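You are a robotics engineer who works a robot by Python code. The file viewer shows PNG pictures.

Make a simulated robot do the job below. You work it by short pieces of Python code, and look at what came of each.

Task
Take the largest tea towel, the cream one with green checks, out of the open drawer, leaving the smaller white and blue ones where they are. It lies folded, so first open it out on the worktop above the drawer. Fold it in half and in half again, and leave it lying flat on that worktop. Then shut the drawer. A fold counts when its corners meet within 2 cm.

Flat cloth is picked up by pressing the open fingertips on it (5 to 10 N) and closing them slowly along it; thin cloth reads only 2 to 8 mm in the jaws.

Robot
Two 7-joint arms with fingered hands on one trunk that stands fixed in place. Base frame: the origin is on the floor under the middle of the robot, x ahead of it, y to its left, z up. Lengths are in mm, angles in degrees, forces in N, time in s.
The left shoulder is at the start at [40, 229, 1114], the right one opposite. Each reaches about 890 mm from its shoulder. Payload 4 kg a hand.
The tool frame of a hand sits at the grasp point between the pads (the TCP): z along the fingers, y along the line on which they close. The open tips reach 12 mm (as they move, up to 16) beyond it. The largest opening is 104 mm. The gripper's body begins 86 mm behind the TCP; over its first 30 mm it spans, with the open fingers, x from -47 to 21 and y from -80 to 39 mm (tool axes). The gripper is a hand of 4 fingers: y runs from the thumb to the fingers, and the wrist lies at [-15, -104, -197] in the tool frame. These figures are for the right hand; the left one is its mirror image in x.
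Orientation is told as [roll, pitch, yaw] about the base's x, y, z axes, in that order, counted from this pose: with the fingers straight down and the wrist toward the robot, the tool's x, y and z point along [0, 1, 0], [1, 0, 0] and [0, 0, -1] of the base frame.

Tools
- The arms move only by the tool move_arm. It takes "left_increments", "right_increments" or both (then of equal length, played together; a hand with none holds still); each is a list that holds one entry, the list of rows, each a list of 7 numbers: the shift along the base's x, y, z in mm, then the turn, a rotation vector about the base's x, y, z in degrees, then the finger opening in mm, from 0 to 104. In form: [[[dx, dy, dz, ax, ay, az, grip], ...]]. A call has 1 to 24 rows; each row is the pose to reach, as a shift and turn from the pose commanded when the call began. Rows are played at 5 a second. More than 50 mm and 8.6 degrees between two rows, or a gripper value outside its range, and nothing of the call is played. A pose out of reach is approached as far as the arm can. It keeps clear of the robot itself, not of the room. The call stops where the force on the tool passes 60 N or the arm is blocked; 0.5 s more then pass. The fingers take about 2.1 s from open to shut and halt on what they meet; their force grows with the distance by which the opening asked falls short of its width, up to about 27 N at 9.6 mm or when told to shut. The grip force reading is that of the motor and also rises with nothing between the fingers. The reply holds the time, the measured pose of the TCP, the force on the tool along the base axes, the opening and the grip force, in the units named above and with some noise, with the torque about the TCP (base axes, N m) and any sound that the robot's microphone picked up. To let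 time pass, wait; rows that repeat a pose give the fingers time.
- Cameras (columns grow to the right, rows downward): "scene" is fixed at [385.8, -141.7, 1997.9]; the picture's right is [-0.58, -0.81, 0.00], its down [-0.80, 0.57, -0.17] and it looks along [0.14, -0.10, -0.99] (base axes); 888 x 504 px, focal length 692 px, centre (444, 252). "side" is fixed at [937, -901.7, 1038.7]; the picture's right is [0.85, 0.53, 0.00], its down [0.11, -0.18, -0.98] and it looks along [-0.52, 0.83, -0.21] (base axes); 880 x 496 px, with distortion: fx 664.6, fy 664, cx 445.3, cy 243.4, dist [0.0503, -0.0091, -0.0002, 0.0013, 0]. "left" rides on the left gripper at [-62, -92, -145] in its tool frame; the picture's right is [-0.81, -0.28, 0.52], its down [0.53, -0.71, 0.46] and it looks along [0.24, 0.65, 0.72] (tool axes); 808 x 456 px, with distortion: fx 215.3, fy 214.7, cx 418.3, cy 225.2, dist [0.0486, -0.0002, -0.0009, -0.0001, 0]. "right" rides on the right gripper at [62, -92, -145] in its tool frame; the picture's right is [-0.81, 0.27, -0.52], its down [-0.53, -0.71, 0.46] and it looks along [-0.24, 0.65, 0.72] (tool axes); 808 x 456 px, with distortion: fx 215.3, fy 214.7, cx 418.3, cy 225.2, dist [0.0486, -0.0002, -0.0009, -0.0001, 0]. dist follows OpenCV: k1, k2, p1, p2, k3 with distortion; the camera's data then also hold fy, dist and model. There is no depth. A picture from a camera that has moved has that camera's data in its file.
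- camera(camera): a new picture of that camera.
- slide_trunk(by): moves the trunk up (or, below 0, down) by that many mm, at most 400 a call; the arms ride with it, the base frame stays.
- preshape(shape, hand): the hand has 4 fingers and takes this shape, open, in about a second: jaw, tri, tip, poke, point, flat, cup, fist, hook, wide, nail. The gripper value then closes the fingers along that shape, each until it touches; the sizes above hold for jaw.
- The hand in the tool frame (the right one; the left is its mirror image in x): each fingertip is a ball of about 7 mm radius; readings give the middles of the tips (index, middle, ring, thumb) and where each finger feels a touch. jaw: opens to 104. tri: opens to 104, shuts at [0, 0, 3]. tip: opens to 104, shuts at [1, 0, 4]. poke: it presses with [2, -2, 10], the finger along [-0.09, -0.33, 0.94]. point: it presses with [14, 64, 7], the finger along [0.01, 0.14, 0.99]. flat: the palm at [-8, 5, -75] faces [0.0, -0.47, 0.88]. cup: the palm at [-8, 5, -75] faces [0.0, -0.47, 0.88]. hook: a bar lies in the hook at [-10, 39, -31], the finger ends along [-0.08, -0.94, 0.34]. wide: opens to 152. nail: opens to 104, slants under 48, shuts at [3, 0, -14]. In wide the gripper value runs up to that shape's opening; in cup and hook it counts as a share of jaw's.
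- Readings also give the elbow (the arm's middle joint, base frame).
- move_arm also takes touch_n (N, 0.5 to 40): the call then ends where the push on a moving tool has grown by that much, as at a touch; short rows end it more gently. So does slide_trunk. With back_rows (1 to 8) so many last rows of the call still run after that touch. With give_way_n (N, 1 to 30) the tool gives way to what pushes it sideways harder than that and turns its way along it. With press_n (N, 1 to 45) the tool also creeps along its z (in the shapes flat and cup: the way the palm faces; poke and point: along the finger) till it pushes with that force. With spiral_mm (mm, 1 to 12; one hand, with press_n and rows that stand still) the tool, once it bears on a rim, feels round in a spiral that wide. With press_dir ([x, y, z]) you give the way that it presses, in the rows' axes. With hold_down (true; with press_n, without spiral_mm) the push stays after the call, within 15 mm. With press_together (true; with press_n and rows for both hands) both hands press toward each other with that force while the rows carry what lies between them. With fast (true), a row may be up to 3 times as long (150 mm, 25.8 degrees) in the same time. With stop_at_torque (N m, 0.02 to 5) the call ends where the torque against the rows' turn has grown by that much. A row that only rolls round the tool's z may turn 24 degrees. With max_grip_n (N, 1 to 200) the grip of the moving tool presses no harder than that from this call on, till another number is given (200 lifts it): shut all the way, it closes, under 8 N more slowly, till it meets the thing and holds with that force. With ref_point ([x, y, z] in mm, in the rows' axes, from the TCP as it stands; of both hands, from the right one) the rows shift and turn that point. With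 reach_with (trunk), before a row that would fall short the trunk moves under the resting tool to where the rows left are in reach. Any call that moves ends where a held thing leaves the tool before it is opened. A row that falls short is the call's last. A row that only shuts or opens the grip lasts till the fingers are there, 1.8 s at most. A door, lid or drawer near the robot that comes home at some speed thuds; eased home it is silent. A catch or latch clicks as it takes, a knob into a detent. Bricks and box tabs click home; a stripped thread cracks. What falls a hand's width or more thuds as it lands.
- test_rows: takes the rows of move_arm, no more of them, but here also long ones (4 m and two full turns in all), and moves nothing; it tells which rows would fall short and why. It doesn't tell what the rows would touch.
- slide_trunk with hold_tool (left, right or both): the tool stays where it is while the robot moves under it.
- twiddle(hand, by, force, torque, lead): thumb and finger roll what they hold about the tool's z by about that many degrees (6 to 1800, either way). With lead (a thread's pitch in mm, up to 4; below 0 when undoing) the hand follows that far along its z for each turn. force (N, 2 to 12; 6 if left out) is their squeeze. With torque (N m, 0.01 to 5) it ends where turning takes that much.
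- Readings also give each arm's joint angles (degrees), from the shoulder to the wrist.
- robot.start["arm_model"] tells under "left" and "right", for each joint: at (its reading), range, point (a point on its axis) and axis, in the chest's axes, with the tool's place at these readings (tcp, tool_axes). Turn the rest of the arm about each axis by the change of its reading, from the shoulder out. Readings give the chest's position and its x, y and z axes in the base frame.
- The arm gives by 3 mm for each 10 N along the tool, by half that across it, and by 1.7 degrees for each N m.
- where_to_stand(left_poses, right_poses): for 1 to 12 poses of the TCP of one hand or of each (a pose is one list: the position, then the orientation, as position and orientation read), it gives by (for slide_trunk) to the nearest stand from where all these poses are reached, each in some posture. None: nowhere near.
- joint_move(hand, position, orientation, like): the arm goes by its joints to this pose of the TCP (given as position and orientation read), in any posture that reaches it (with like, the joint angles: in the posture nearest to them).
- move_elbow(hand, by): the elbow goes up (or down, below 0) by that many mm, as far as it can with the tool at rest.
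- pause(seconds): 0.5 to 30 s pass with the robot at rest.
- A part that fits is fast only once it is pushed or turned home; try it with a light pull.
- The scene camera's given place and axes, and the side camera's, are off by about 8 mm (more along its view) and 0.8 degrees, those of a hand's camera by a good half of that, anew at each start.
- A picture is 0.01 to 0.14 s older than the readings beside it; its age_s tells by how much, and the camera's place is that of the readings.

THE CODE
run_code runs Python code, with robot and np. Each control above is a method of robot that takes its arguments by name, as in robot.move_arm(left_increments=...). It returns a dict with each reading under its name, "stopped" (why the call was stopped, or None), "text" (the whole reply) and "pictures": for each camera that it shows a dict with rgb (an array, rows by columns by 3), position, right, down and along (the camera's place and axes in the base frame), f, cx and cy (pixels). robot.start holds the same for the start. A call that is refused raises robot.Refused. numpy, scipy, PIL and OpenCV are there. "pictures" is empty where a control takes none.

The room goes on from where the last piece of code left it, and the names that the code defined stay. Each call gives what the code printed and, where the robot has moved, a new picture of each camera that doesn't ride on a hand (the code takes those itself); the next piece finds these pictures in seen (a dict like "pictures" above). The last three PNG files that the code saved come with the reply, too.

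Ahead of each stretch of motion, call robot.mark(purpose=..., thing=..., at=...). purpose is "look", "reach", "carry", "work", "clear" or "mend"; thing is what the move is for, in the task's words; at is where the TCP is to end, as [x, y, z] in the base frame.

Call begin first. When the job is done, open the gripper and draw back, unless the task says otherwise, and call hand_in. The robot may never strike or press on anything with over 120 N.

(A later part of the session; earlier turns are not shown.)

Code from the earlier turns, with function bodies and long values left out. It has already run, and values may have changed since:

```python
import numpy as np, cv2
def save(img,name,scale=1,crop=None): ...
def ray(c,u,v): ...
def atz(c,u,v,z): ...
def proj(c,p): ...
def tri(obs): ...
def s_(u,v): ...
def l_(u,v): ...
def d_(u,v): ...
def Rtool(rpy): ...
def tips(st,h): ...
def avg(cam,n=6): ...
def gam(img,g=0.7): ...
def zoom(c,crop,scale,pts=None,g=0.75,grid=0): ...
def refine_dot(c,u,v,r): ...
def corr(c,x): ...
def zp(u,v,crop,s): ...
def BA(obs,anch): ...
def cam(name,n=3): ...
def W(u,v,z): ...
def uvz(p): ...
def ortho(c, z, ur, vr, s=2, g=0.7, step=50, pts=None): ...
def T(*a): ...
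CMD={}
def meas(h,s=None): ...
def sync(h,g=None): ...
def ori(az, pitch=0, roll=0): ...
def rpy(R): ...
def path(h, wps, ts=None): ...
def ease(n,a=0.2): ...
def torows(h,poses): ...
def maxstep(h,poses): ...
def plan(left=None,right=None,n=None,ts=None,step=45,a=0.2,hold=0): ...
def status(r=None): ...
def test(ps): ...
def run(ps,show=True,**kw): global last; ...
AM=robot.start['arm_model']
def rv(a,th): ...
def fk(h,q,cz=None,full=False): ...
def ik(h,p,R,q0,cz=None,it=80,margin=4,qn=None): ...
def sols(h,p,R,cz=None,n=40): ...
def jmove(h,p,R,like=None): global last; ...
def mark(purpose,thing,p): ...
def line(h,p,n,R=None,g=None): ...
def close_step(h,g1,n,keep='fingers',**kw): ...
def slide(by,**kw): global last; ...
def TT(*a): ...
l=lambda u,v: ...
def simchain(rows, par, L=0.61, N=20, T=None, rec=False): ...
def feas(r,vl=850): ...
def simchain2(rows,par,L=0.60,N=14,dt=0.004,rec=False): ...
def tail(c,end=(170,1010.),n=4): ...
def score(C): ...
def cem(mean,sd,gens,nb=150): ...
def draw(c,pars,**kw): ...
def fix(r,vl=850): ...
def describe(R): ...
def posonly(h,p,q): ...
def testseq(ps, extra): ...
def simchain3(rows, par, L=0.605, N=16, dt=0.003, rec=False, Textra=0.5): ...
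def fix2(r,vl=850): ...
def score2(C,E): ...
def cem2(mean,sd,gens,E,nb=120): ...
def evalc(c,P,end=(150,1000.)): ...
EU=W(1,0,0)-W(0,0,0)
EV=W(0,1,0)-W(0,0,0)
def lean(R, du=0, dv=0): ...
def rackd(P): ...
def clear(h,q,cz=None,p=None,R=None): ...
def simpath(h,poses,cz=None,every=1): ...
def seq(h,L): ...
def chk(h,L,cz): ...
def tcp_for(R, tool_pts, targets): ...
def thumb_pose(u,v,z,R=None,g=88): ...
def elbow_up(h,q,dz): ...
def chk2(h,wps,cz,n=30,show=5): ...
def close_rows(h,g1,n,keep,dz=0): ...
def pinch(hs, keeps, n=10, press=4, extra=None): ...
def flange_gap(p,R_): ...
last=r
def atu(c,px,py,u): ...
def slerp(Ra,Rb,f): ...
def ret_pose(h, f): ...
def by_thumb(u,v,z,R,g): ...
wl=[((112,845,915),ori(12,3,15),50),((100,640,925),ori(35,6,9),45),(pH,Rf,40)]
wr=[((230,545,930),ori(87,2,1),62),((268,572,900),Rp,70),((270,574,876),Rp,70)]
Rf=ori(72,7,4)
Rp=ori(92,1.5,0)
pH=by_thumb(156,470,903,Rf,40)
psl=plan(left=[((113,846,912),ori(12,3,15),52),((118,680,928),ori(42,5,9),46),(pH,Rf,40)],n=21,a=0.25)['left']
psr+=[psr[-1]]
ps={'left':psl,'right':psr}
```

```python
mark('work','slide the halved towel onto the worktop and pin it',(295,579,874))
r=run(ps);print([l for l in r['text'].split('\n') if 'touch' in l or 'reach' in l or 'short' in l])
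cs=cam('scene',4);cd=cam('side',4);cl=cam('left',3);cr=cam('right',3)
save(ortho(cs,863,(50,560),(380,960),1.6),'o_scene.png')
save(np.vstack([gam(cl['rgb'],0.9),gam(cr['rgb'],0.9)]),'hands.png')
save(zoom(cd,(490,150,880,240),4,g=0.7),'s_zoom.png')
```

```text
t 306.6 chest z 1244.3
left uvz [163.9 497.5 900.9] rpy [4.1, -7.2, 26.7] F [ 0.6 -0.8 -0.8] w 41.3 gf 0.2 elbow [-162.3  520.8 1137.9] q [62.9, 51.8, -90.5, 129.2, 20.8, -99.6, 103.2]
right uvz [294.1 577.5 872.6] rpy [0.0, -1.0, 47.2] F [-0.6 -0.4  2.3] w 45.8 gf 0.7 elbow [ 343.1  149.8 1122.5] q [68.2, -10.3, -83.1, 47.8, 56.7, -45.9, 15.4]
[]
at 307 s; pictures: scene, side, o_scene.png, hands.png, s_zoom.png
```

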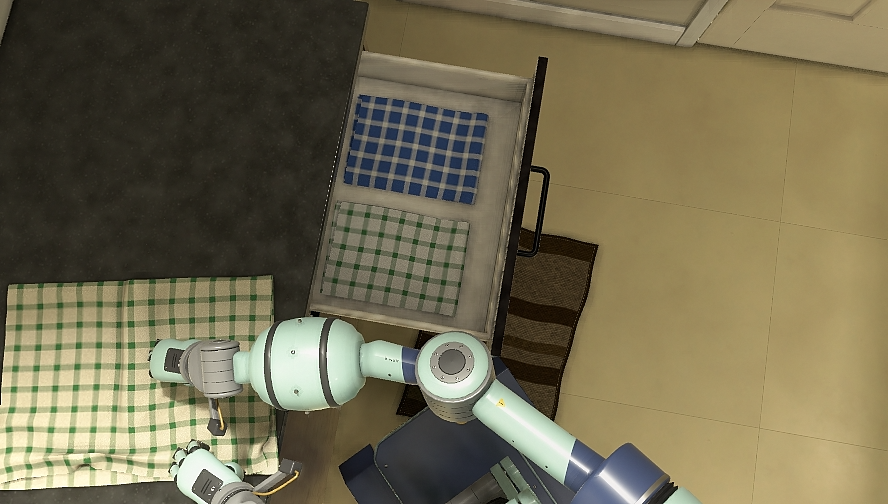

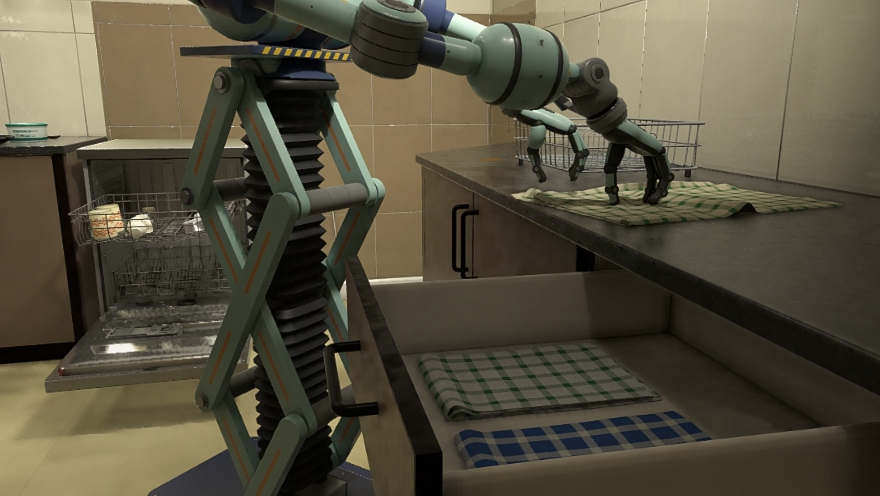

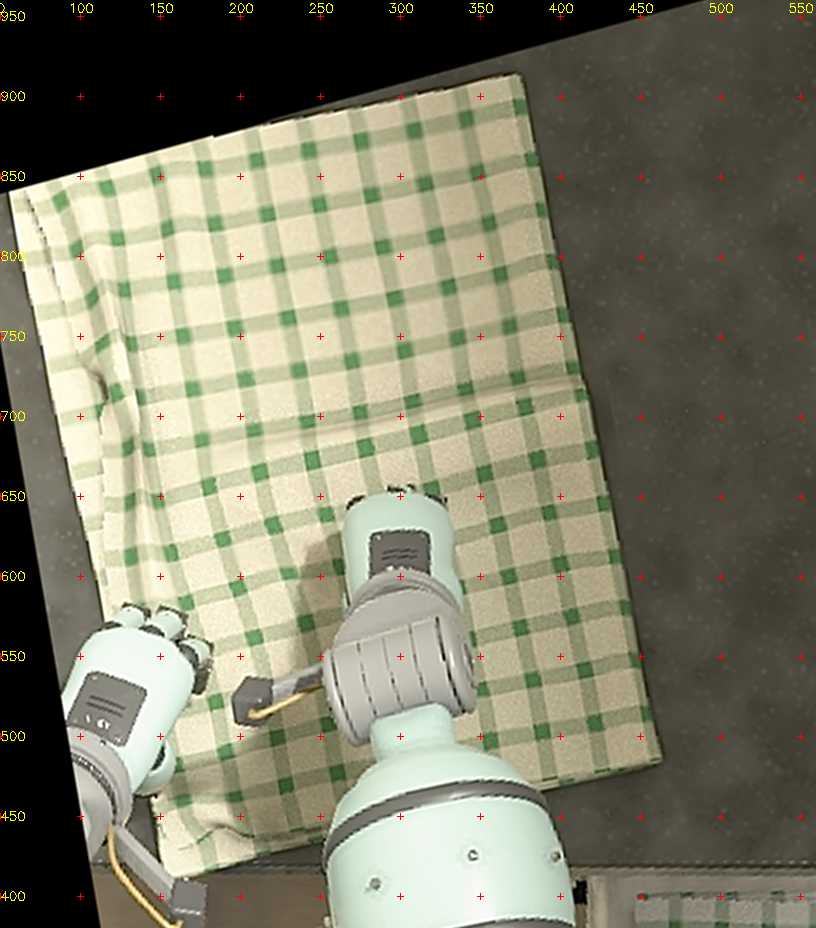

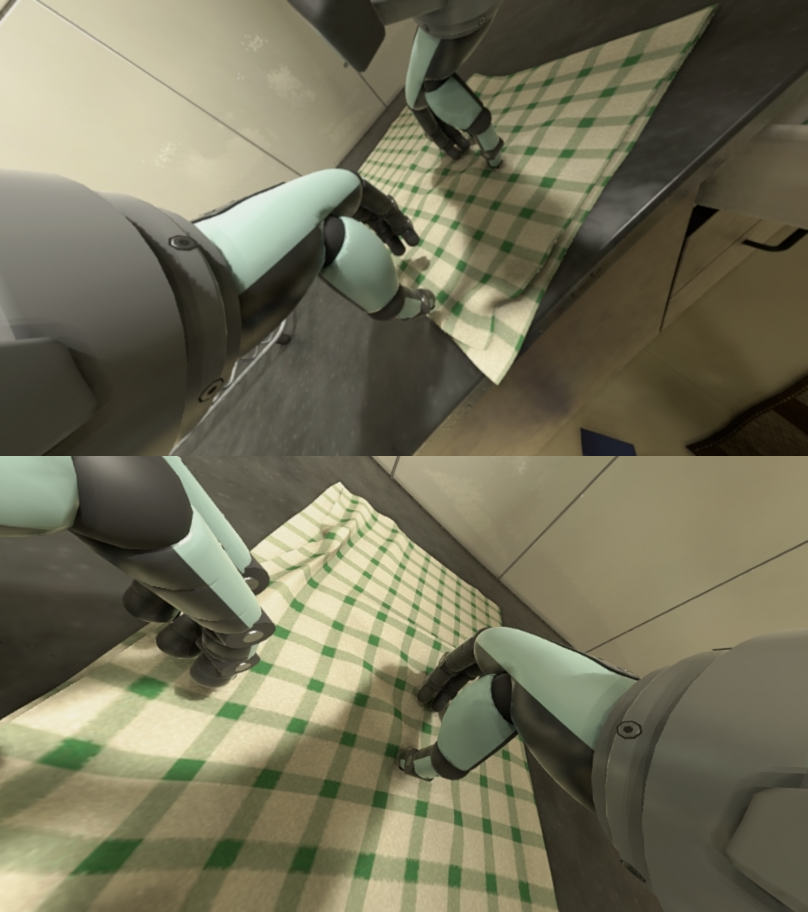

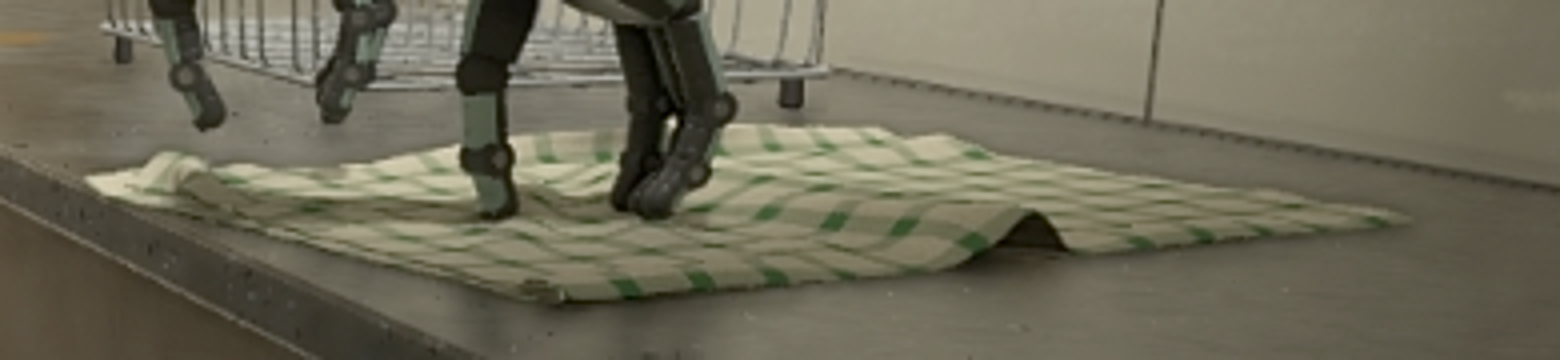

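```python
print(last['text'][last['text'].find('right_position'):])
save(ortho(cl,863,(120,280),(390,530),6,g=1.0),'lo.png')
save(ortho(cs,863,(120,280),(390,530),6,g=1.0),'so.png')
save(zoom(cl,(420,230,600,400),5.5,g=1.0),'lz.png')
```

```text
right_position: [615.6, 202.5, 872.6]
right_orientation: [0.0, -1.0, 47.2]
right_wrist_force: [-0.7, 0.1, 2.3]
right_wrist_torque: [-0.08, 0.07, -0.05]
right_gripper_width: 45.8
right_grasp_force: 0.7
right_shape: jaw
right_fingertips: [[6.1, 29.1, 3.9], [-11.0, 29.2, 3.5], [-27.7, 23.9, 0.5], [1.0, -31.5, 3.0]]
right_joint angles: [68.2, -10.3, -83.1, 47.8, 56.7, -45.9, 15.4]
right_elbow: [349.0, -135.5, 1122.5]
left joints allow a turn about the tool's z of: [210.0, -50.0]
right joints allow a turn about the tool's z of: [40.0, -10.0]
trunk travel left (down, up): [-449.0, 58.0]
chest position: [16.5, -0.8, 1244.3]
chest axes: [[0.9999, 0.0, -0.0133], [0.0, 1.0, 0.0], [0.0133, 0.0, 0.9999]]
stops so far: 1, the hardest at 97 N
at 307 s; pictures: lo.png, so.png, lz.png
```

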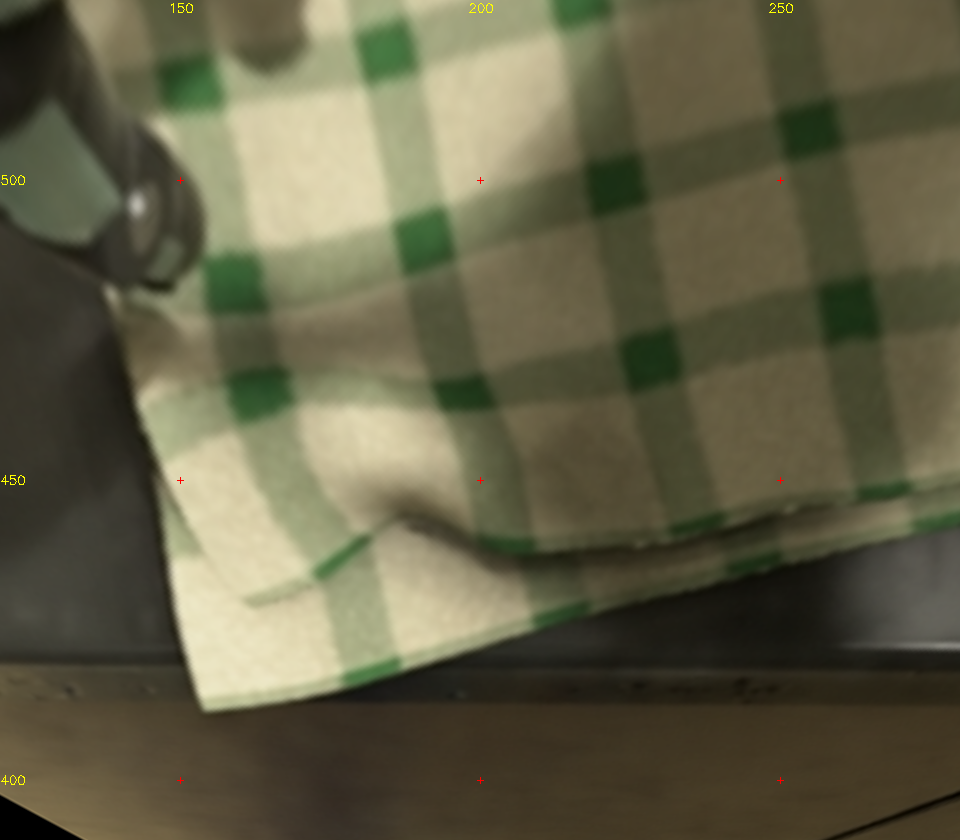

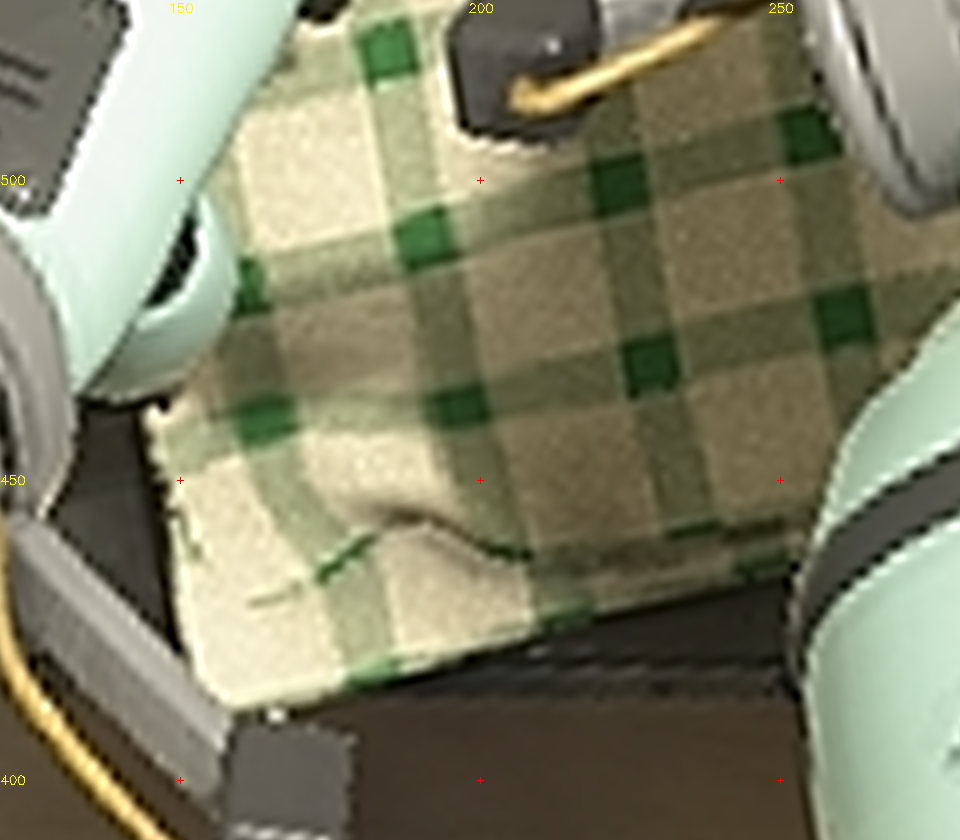

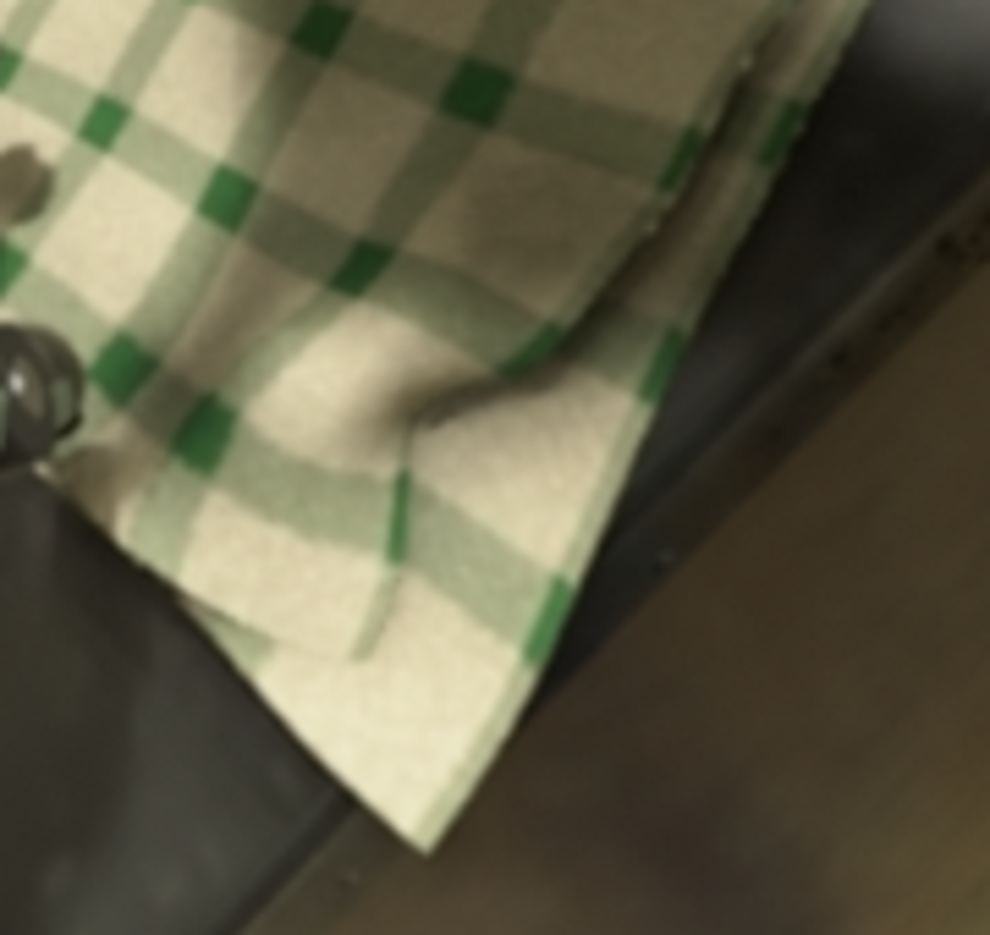

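```python
print([round(p[2],1) for p in ps['right']]); print([round(p[2],1) for p in ps['left']])
print(last['text'][:last['text'].find('right_position')])
print([uvz(t).round(1) for t in tips(last,'right')])
save(zoom(cl,(380,10,540,190),5.5,g=0.7),'lz.png')
save(zoom(cr,(370,140,560,350),4.5,g=0.7),'rz.png')
```

```text
[42.6, 45.5, 49.4, 53.5, 57.6, 61.6, 65.6, 69.4, 70.0, 70.0, 70.0, 70, 70, 70, 70, 70, 70, 70, 70, 70, 70]
[54.4, 53.5, 52.4, 51.6, 50.8, 50.0, 49.2, 48.4, 47.6, 46.8, 46.0, 45.2, 44.5, 43.7, 43.0, 42.3, 41.6, 41.0, 40.6, 40.2, 40.0]
time_s: 306.6
left_position: [466.9, 237.5, 900.9]
left_orientation: [4.1, -7.2, 26.7]
left_wrist_force: [-0.1, -1.0, -0.8]
left_wrist_torque: [0.01, 0.02, -0.03]
left_gripper_width: 41.3
left_grasp_force: 0.2
left_shape: jaw
left_fingertips: [[-5.9, 27.9, 4.0], [11.3, 26.5, 3.9], [28.1, 28.4, 0.0], [0.5, -28.0, 2.8]]
left_joint angles: [62.9, 51.8, -90.5, 129.2, 20.8, -99.6, 103.2]
left_elbow: [251.8, 483.9, 1137.9]

[array([287. , 606.4, 869.2]), array([304.1, 607.1, 869.6]), array([321. , 602.3, 872.5]), array([294.2, 546. , 869.1])]
at 307 s; pictures: lz.png, rz.png
```

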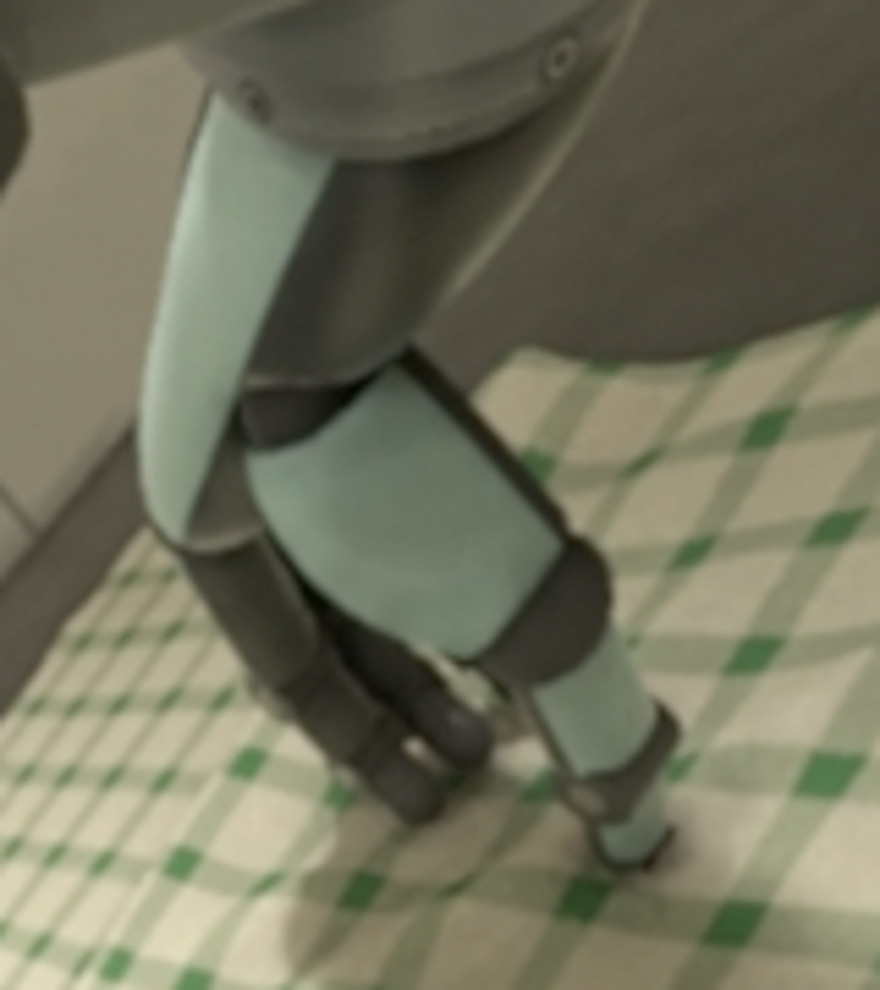

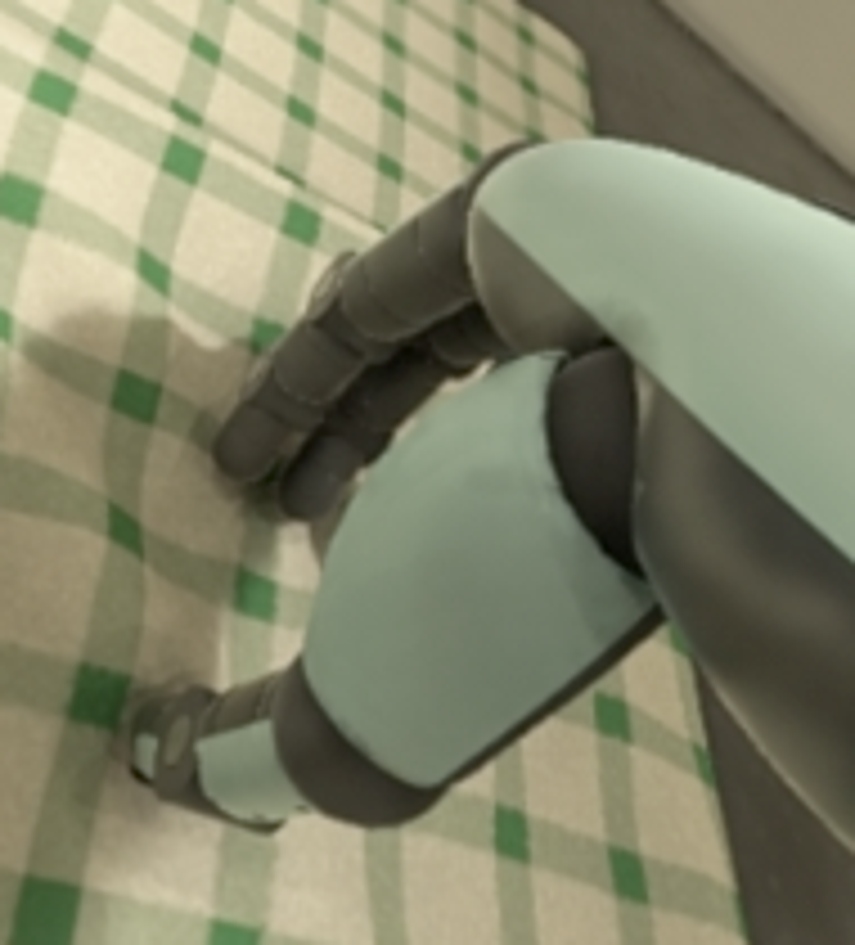

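```python
mark('work','smooth the front corner of the cream towel',by_thumb(158,430,876,Rf,41))
sync('right',46)
r=run({'right':[tuple(CMD['right'])]*3},press_n=8,press_dir=[0,0,-1],hold_down=True)
print(last['right_fingertips'])
CMD['left'][2]=41
r=run(plan(left=[(by_thumb(170,447,890,Rf,41),Rf,41),(by_thumb(168,443,877.5,Rf,41),Rf,41)],n=5))
print([uvz(t).round(1) for t in tips(last,'left')])
p0=CMD['left'][0].copy()
r=run({'left':[(p0,Rf,41)]*2+[(p0+(-10*EU-13*EV)*s,Rf,41) for s in np.linspace(0,1,5)[1:]]},press_n=2,press_dir=[0,0,-1])
print([uvz(t).round(1) for t in tips(last,'left')])
cl=cam('left',3);cs=cam('scene',3)
save(ortho(cl,863,(110,290),(385,530),5.5,g=1.0),'lo.png')
save(zoom(cl,(380,180,620,400),4,g=1.0),'lz.png')
```

```text
t 307.6 chest z 1243.6
left uvz [163.7 497.  901.1] rpy [4.1, -7.2, 26.7] F [ 0.5 -0.1  1.1] w 41.3 gf 0.1 elbow [-162.3  520.8 1137.9] q [62.9, 51.8, -90.5, 129.2, 20.8, -99.6, 103.2]
right uvz [294.2 577.2 872.2] rpy [0.1, -1.0, 47.2] F [-0.5 -1.2  6.7] w 46.6 gf 0.1 elbow [ 345.   153.3 1124.9] q [68.1, -10.5, -83.0, 47.4, 56.8, -45.9, 15.1]
[[6.2, 29.8, 4.2], [-11.1, 29.8, 4.7], [-27.1, 30.2, -0.1], [1.0, -31.5, 3.0]]
t 309.1 chest z 1243.1
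left uvz [176.8 470.2 876.8] rpy [4.1, -7.2, 26.7] F [ 0.9 -0.4  3.2] w 41.2 gf 0.1 elbow [-135.2  514.8 1116.4] q [60.9, 46.5, -93.2, 127.4, 17.9, -102.1, 107.0]
right uvz [294.1 577.5 873. ] rpy [0.1, -1.0, 47.2] F [-1.  -0.6  6.3] w 46.1 gf 0.1 elbow [ 345.   153.3 1124.9] q [68.2, -10.5, -83.0, 47.5, 56.8, -46.0, 15.2]
[array([191.1, 495.2, 875.9]), array([174.3, 499.2, 877.1]), array([159.1, 505.6, 882.4]), array([167.4, 444.5, 870.6])]
t 310.8 chest z 1243.1
left uvz [167.1 455.8 877.3] rpy [4.1, -7.3, 26.8] F [0.1 1.6 1.2] w 40.5 gf 0.0 elbow [-138.6  511.2 1112.9] q [59.7, 46.7, -93.5, 129.9, 16.9, -104.3, 108.1]
right uvz [294.5 577.8 873. ] rpy [0.0, -0.9, 47.1] F [-0.6 -0.8  6.9] w 46.2 gf 0.0 elbow [ 345.   153.3 1124.9] q [68.2, -10.7, -83.0, 47.2, 56.9, -46.0, 15.0]
[array([181.3, 480.8, 876.5]), array([164.5, 484.7, 877.6]), array([149.3, 491.1, 882.9]), array([159.6, 430.3, 871.2])]
at 311 s; pictures: scene, side, lo.png, lz.png
```

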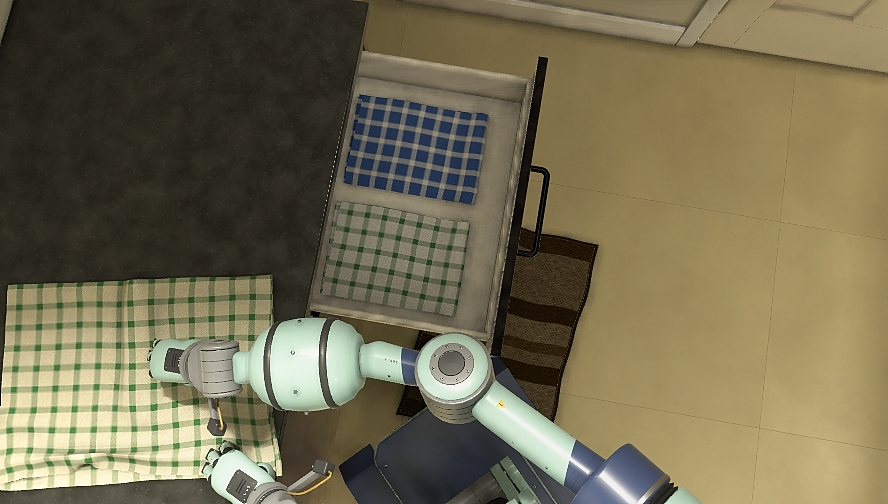

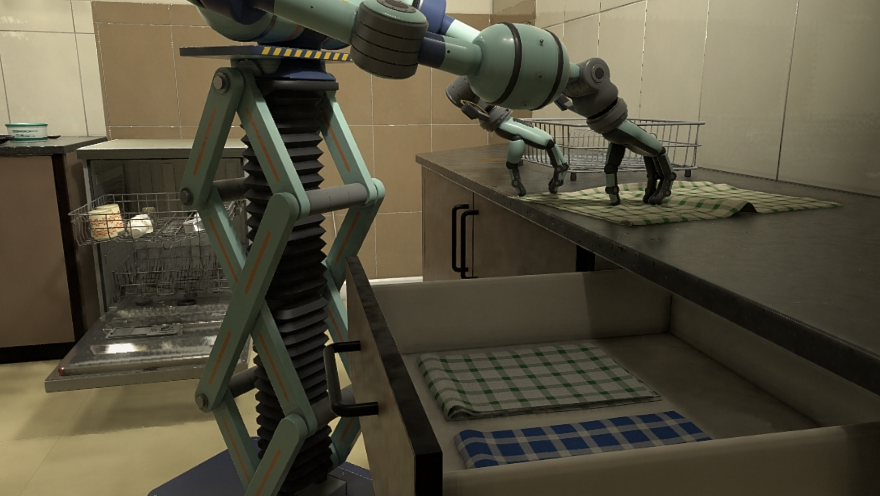

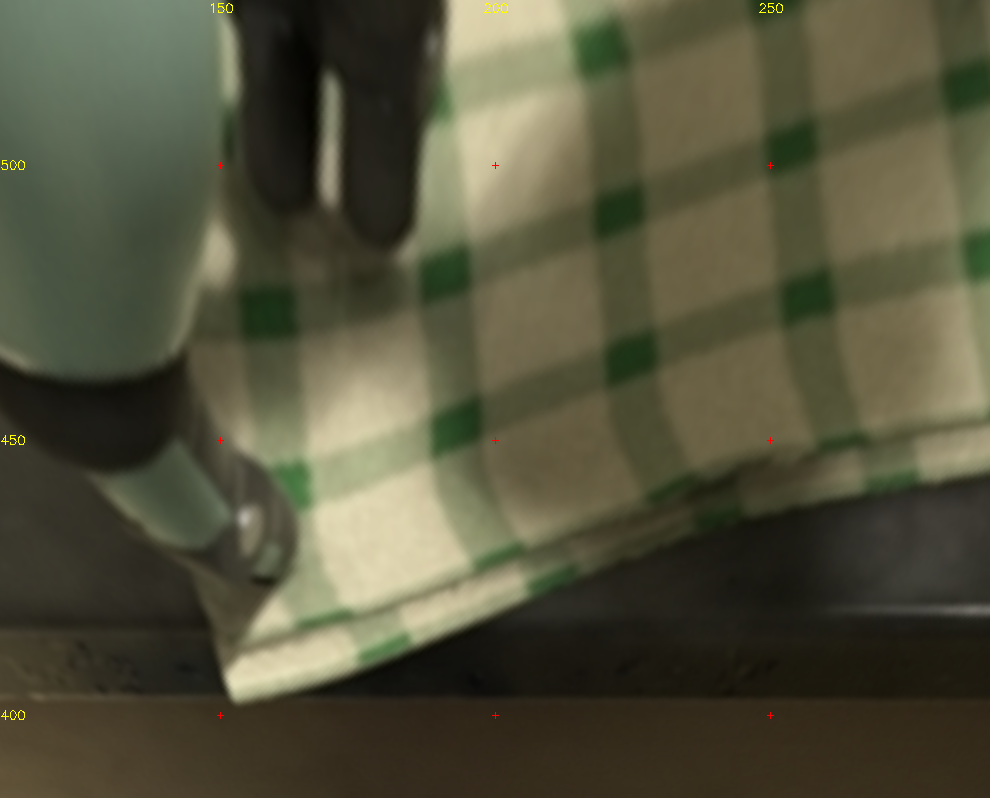

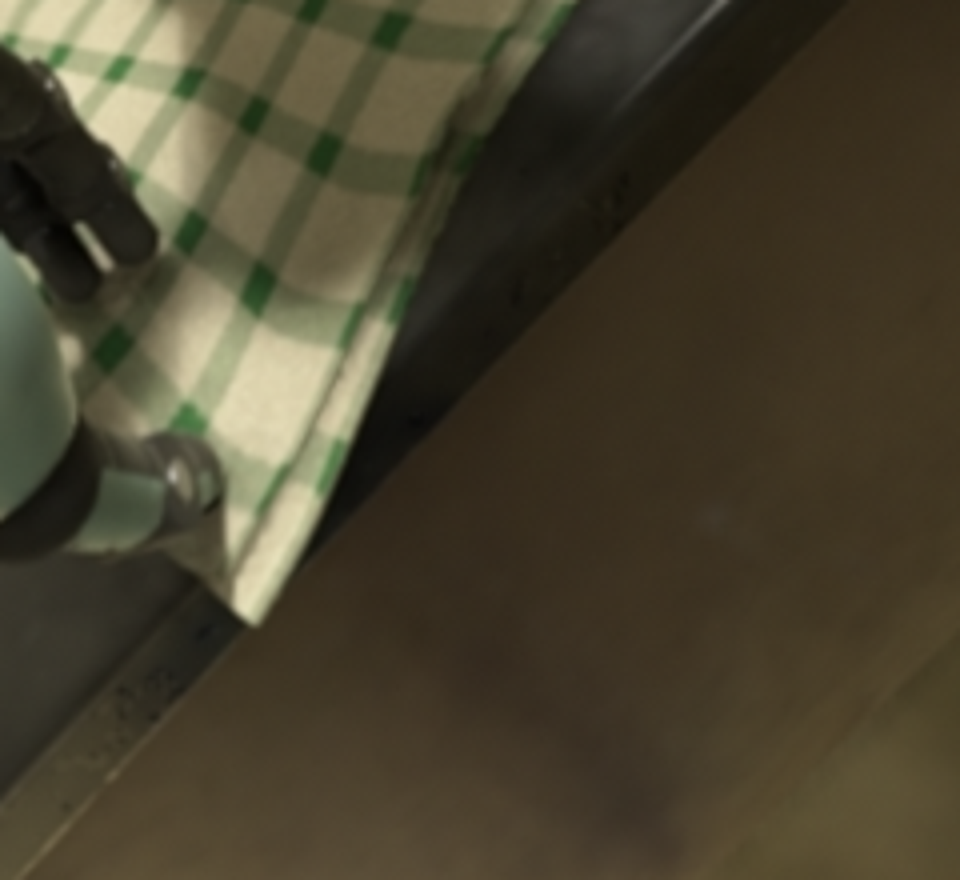

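```python
cs=cam('scene',5)
save(ortho(cs,863,(360,500),(440,600),6,g=0.9,step=20),'so.png')
save(ortho(cs,863,(30,520),(380,960),1.7),'o_scene.png')
```

```text
at 311 s; pictures: so.png, o_scene.png
```

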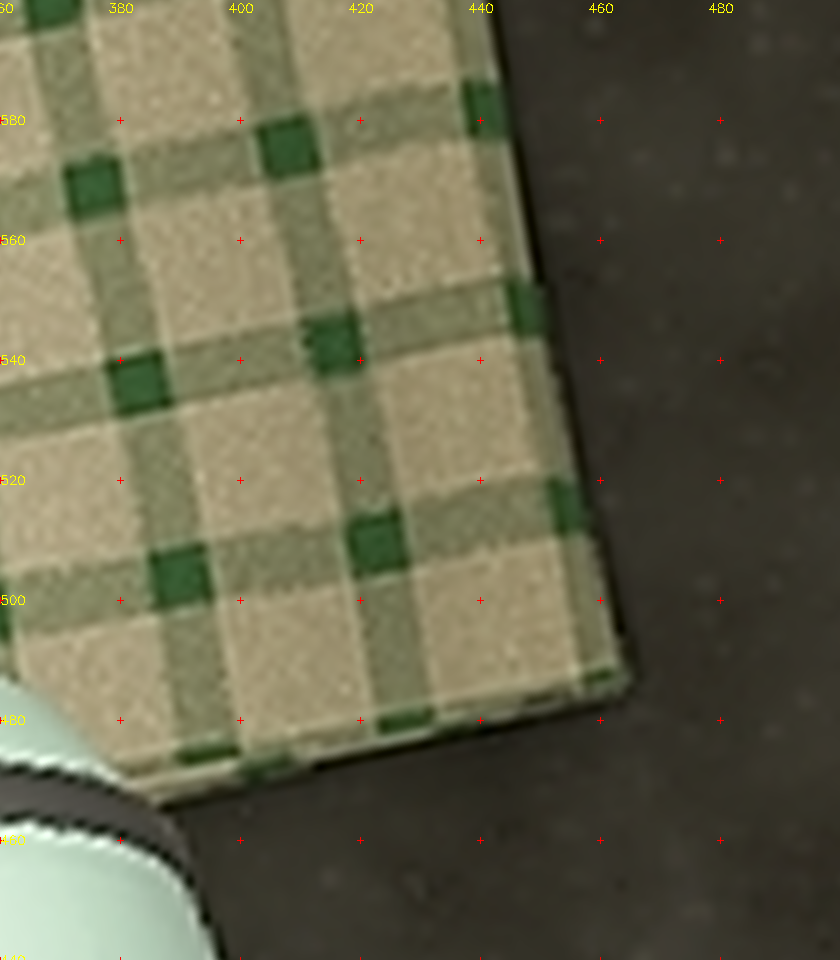

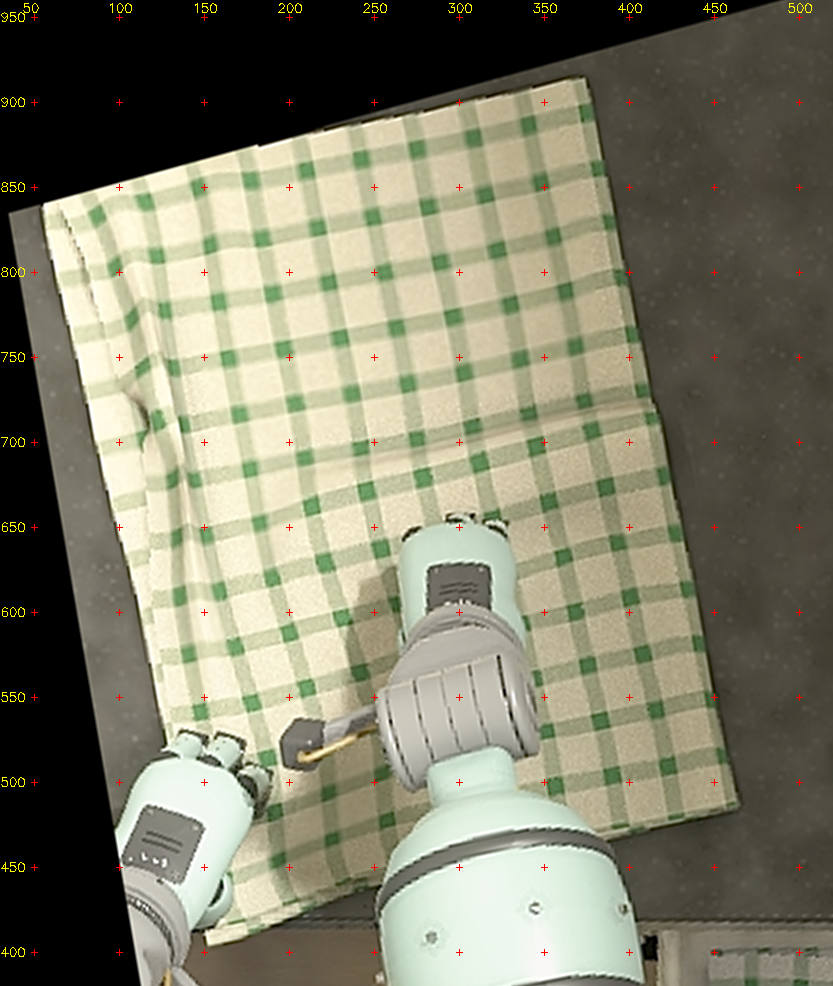

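```python
def reach_scan(h,p,R,cz,q0=None):
    q=np.array(last[h+'_joint angles'],float) if q0 is None else q0
    d=fk(h,np.array(last[h+'_joint angles'],float))[0]-meas(h)[0]
    p0,R0_=meas(h);p0=p0+[0,0,cz-last['chest position'][2]] if 'chest position' in last else p0
    for s in np.linspace(0,1,9)[1:]:
        q,e=ik(h,p0+(W(*p)-p0)*s+d,slerp(R0_,R,s),q,cz)
    rg=np.array(AM[h]['range']);return round(e,1),q.round(0).astype(int).tolist(),round(np.minimum(q-rg[:,0],rg[:,1]-q).min())
for cz in (1244,1180):
  for u in (370,400,430):
    for az,pi in ((90,30),(80,30),(80,45)):
        print(cz,u,az,pi,reach_scan('right',(u,688,1035),ori(az,pi,0),cz))
for cz in (1244,1180):
  print(cz,'high R',reach_scan('right',(400,460,1280),ori(85,45,0),cz),reach_scan('right',(400,460,1280),ori(85,30,0),cz))
  for az,pi,ro in ((60,20,0),(60,20,30),(60,10,45),(75,20,30),(60,40,20),(80,30,30)):
    print(cz,'high L',az,pi,ro,reach_scan('left',(135,460,1280),ori(az,pi,ro),cz))
```

```text
1244 370 90 30 (np.float64(0.2), [77, -18, -68, 24, 74, -22, -15], 5)
1244 370 80 30 (np.float64(0.1), [77, -16, -76, 33, 41, -25, 31], 7)
1244 370 80 45 (np.float64(0.2), [64, -12, -62, 44, -3, -17, 52], 11)
1244 400 90 30 (np.float64(4.4), [82, -19, -89, 15, 117, -19, -35], 4)
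1244 400 80 30 (np.float64(0.1), [78, -17, -74, 25, 53, -21, 16], 6)
1244 400 80 45 (np.float64(0.0), [66, -12, -61, 39, 4, -13, 46], 11)
1244 430 90 30 (np.float64(31.2), [78, -16, -67, 16, 97, -22, -38], 7)
1244 430 80 30 (np.float64(4.0), [82, -19, -90, 15, 88, -16, -3], 4)
1244 430 80 45 (np.float64(0.0), [69, -12, -63, 31, 17, -7, 37], 11)
1180 370 90 30 (np.float64(0.3), [82, -15, -68, 30, 70, -28, -5], 8)
1180 370 80 30 (np.float64(0.1), [82, -14, -74, 37, 45, -31, 29], 9)
1180 370 80 45 (np.float64(0.1), [71, -10, -66, 50, 8, -24, 50], 13)
1180 400 90 30 (np.float64(0.4), [86, -19, -75, 15, 98, -26, -27], 4)
1180 400 80 30 (np.float64(0.2), [83, -15, -73, 31, 53, -28, 19], 8)
1180 400 80 45 (np.float64(0.1), [73, -9, -66, 45, 14, -19, 45], 14)
1180 430 90 30 (np.float64(32.4), [84, -16, -68, 18, 92, -27, -28], 7)
1180 430 80 30 (np.float64(0.3), [85, -19, -67, 17, 67, -25, -2], 4)
1180 430 80 45 (np.float64(0.1), [75, -9, -67, 40, 24, -15, 37], 14)
1244 high R (np.float64(0.0), [82, 29, -61, 108, 39, -50, 46], 36) (np.float64(0.0), [90, 25, -63, 99, 58, -61, 36], 45)
1244 high L 60 20 0 (np.float64(1.6), [145, 59, -104, 140, 77, -94, 91], 4)
1244 high L 60 20 30 (np.float64(0.0), [140, 43, -103, 136, 76, -111, 78], 4)
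1244 high L 60 10 45 (np.float64(0.0), [146, 31, -114, 127, 85, -111, 71], 4)
1244 high L 75 20 30 (np.float64(0.0), [148, 33, -115, 129, 85, -111, 90], 4)
1244 high L 60 40 20 (np.float64(41.3), [166, 36, -131, 140, 71, -85, 93], 4)
1244 high L 80 30 30 (np.float64(0.0), [151, 29, -119, 133, 82, -111, 97], 4)
1180 high R (np.float64(0.0), [89, 27, -59, 104, 47, -53, 42], 40) (np.float64(0.0), [97, 22, -60, 93, 64, -64, 32], 45)
1180 high L 60 20 0 (np.float64(0.1), [142, 57, -91, 131, 82, -100, 83], 13)
1180 high L 60 20 30 (np.float64(0.2), [146, 42, -100, 128, 80, -111, 68], 4)
1180 high L 60 10 45 (np.float64(0.0), [153, 31, -114, 119, 89, -111, 61], 4)
1180 high L 75 20 30 (np.float64(0.0), [154, 32, -114, 121, 89, -111, 80], 4)
1180 high L 60 40 20 (np.float64(13.0), [166, 45, -121, 140, 70, -91, 83], 4)
1180 high L 80 30 30 (np.float64(0.0), [157, 30, -117, 126, 84, -111, 86], 4)
at 311 s; pictures: none, as the robot has not moved
```

```python
for az,pi,ro in ((60,10,0),(60,5,10),(55,10,0),(65,5,0),(70,0,0),(60,10,-10)):
    print('high L',az,pi,ro,reach_scan('left',(138,455,1280),ori(az,pi,ro),1244))
RL=ori(74,2.5,2);RR=ori(99,2.5,0)
th=uvz(tips(last,'left')[3]);print(th)
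pL=by_thumb(th[0],th[1],875.3,RL,41)
pRh=by_thumb(437,492,905,RR,56)
ps=plan(left=[(pL,RL,41)],right=[((298,576,903),ori(93,2,0),50),((390,545,915),ori(97,2.5,0),56),(pRh,RR,56)],n=9)
mark('reach','crease corner of the cream towel',by_thumb(437,492,875,RR,42))
r=run(ps);print(last['right_fingertips'],last['left_fingertips'])
print([uvz(t).round(1) for t in tips(last,'left')]);print([uvz(t).round(1) for t in tips(last,'right')])
cl=cam('left',3);cr=cam('right',3);cs=cam('scene',3)
save(ortho(cr,863,(340,500),(440,600),5,g=0.9,step=20),'ro.png')
save(zoom(cl,(330,150,620,400),3.5,g=1.0),'lz.png')
save(ortho(cs,863,(30,520),(380,960),1.7),'o_scene.png')
```

```text
high L 60 10 0 (np.float64(0.0), [125, 57, -81, 133, 83, -104, 85], 11)
high L 60 5 10 (np.float64(0.0), [126, 51, -84, 128, 86, -111, 81], 4)
high L 55 10 0 (np.float64(0.0), [126, 60, -82, 134, 83, -100, 80], 10)
high L 65 5 0 (np.float64(0.1), [120, 54, -76, 129, 85, -111, 88], 4)
high L 70 0 0 (np.float64(0.1), [125, 53, -82, 125, 90, -111, 92], 4)
high L 60 10 -10 (np.float64(0.0), [130, 64, -87, 135, 84, -94, 89], 9)
[159.6 430.3 871.2]
t 313.5 chest z 1245.7
left uvz [166.5 458.6 875. ] rpy [2.0, -2.0, 29.1] F [-0.6 -0.6  1.9] w 41.7 gf 0.0 elbow [-147.2  510.4 1115.4] q [59.1, 48.4, -90.2, 128.8, 22.5, -100.5, 108.5]
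right uvz [431.6 528.3 901.6] rpy [0.1, -2.7, 54.3] F [-0.4 -1.   0.1] w 55.1 gf 0.2 elbow [ 427.1   94.4 1138.7] q [71.0, 5.7, -79.0, 52.1, 77.1, -45.7, -12.5]
[[5.4, 35.0, 3.5], [-11.9, 34.9, 3.8], [-27.7, 35.5, -0.2], [-0.4, -36.1, 3.4]] [[-5.9, 27.9, 4.0], [11.3, 26.5, 3.9], [28.1, 28.4, 0.0], [-0.4, -28.4, 3.3]]
[array([179.8, 484. , 871.8]), array([162.9, 487.3, 872.4]), array([147.4, 493.6, 877. ]), array([158.9, 431.4, 870.7])]
[array([420.7, 562.2, 899.8]), array([437.8, 564.8, 899.4]), array([453.3, 567.7, 903.4]), array([437.6, 492.9, 896.5])]
at 314 s; pictures: scene, side, ro.png, lz.png, o_scene.png
```

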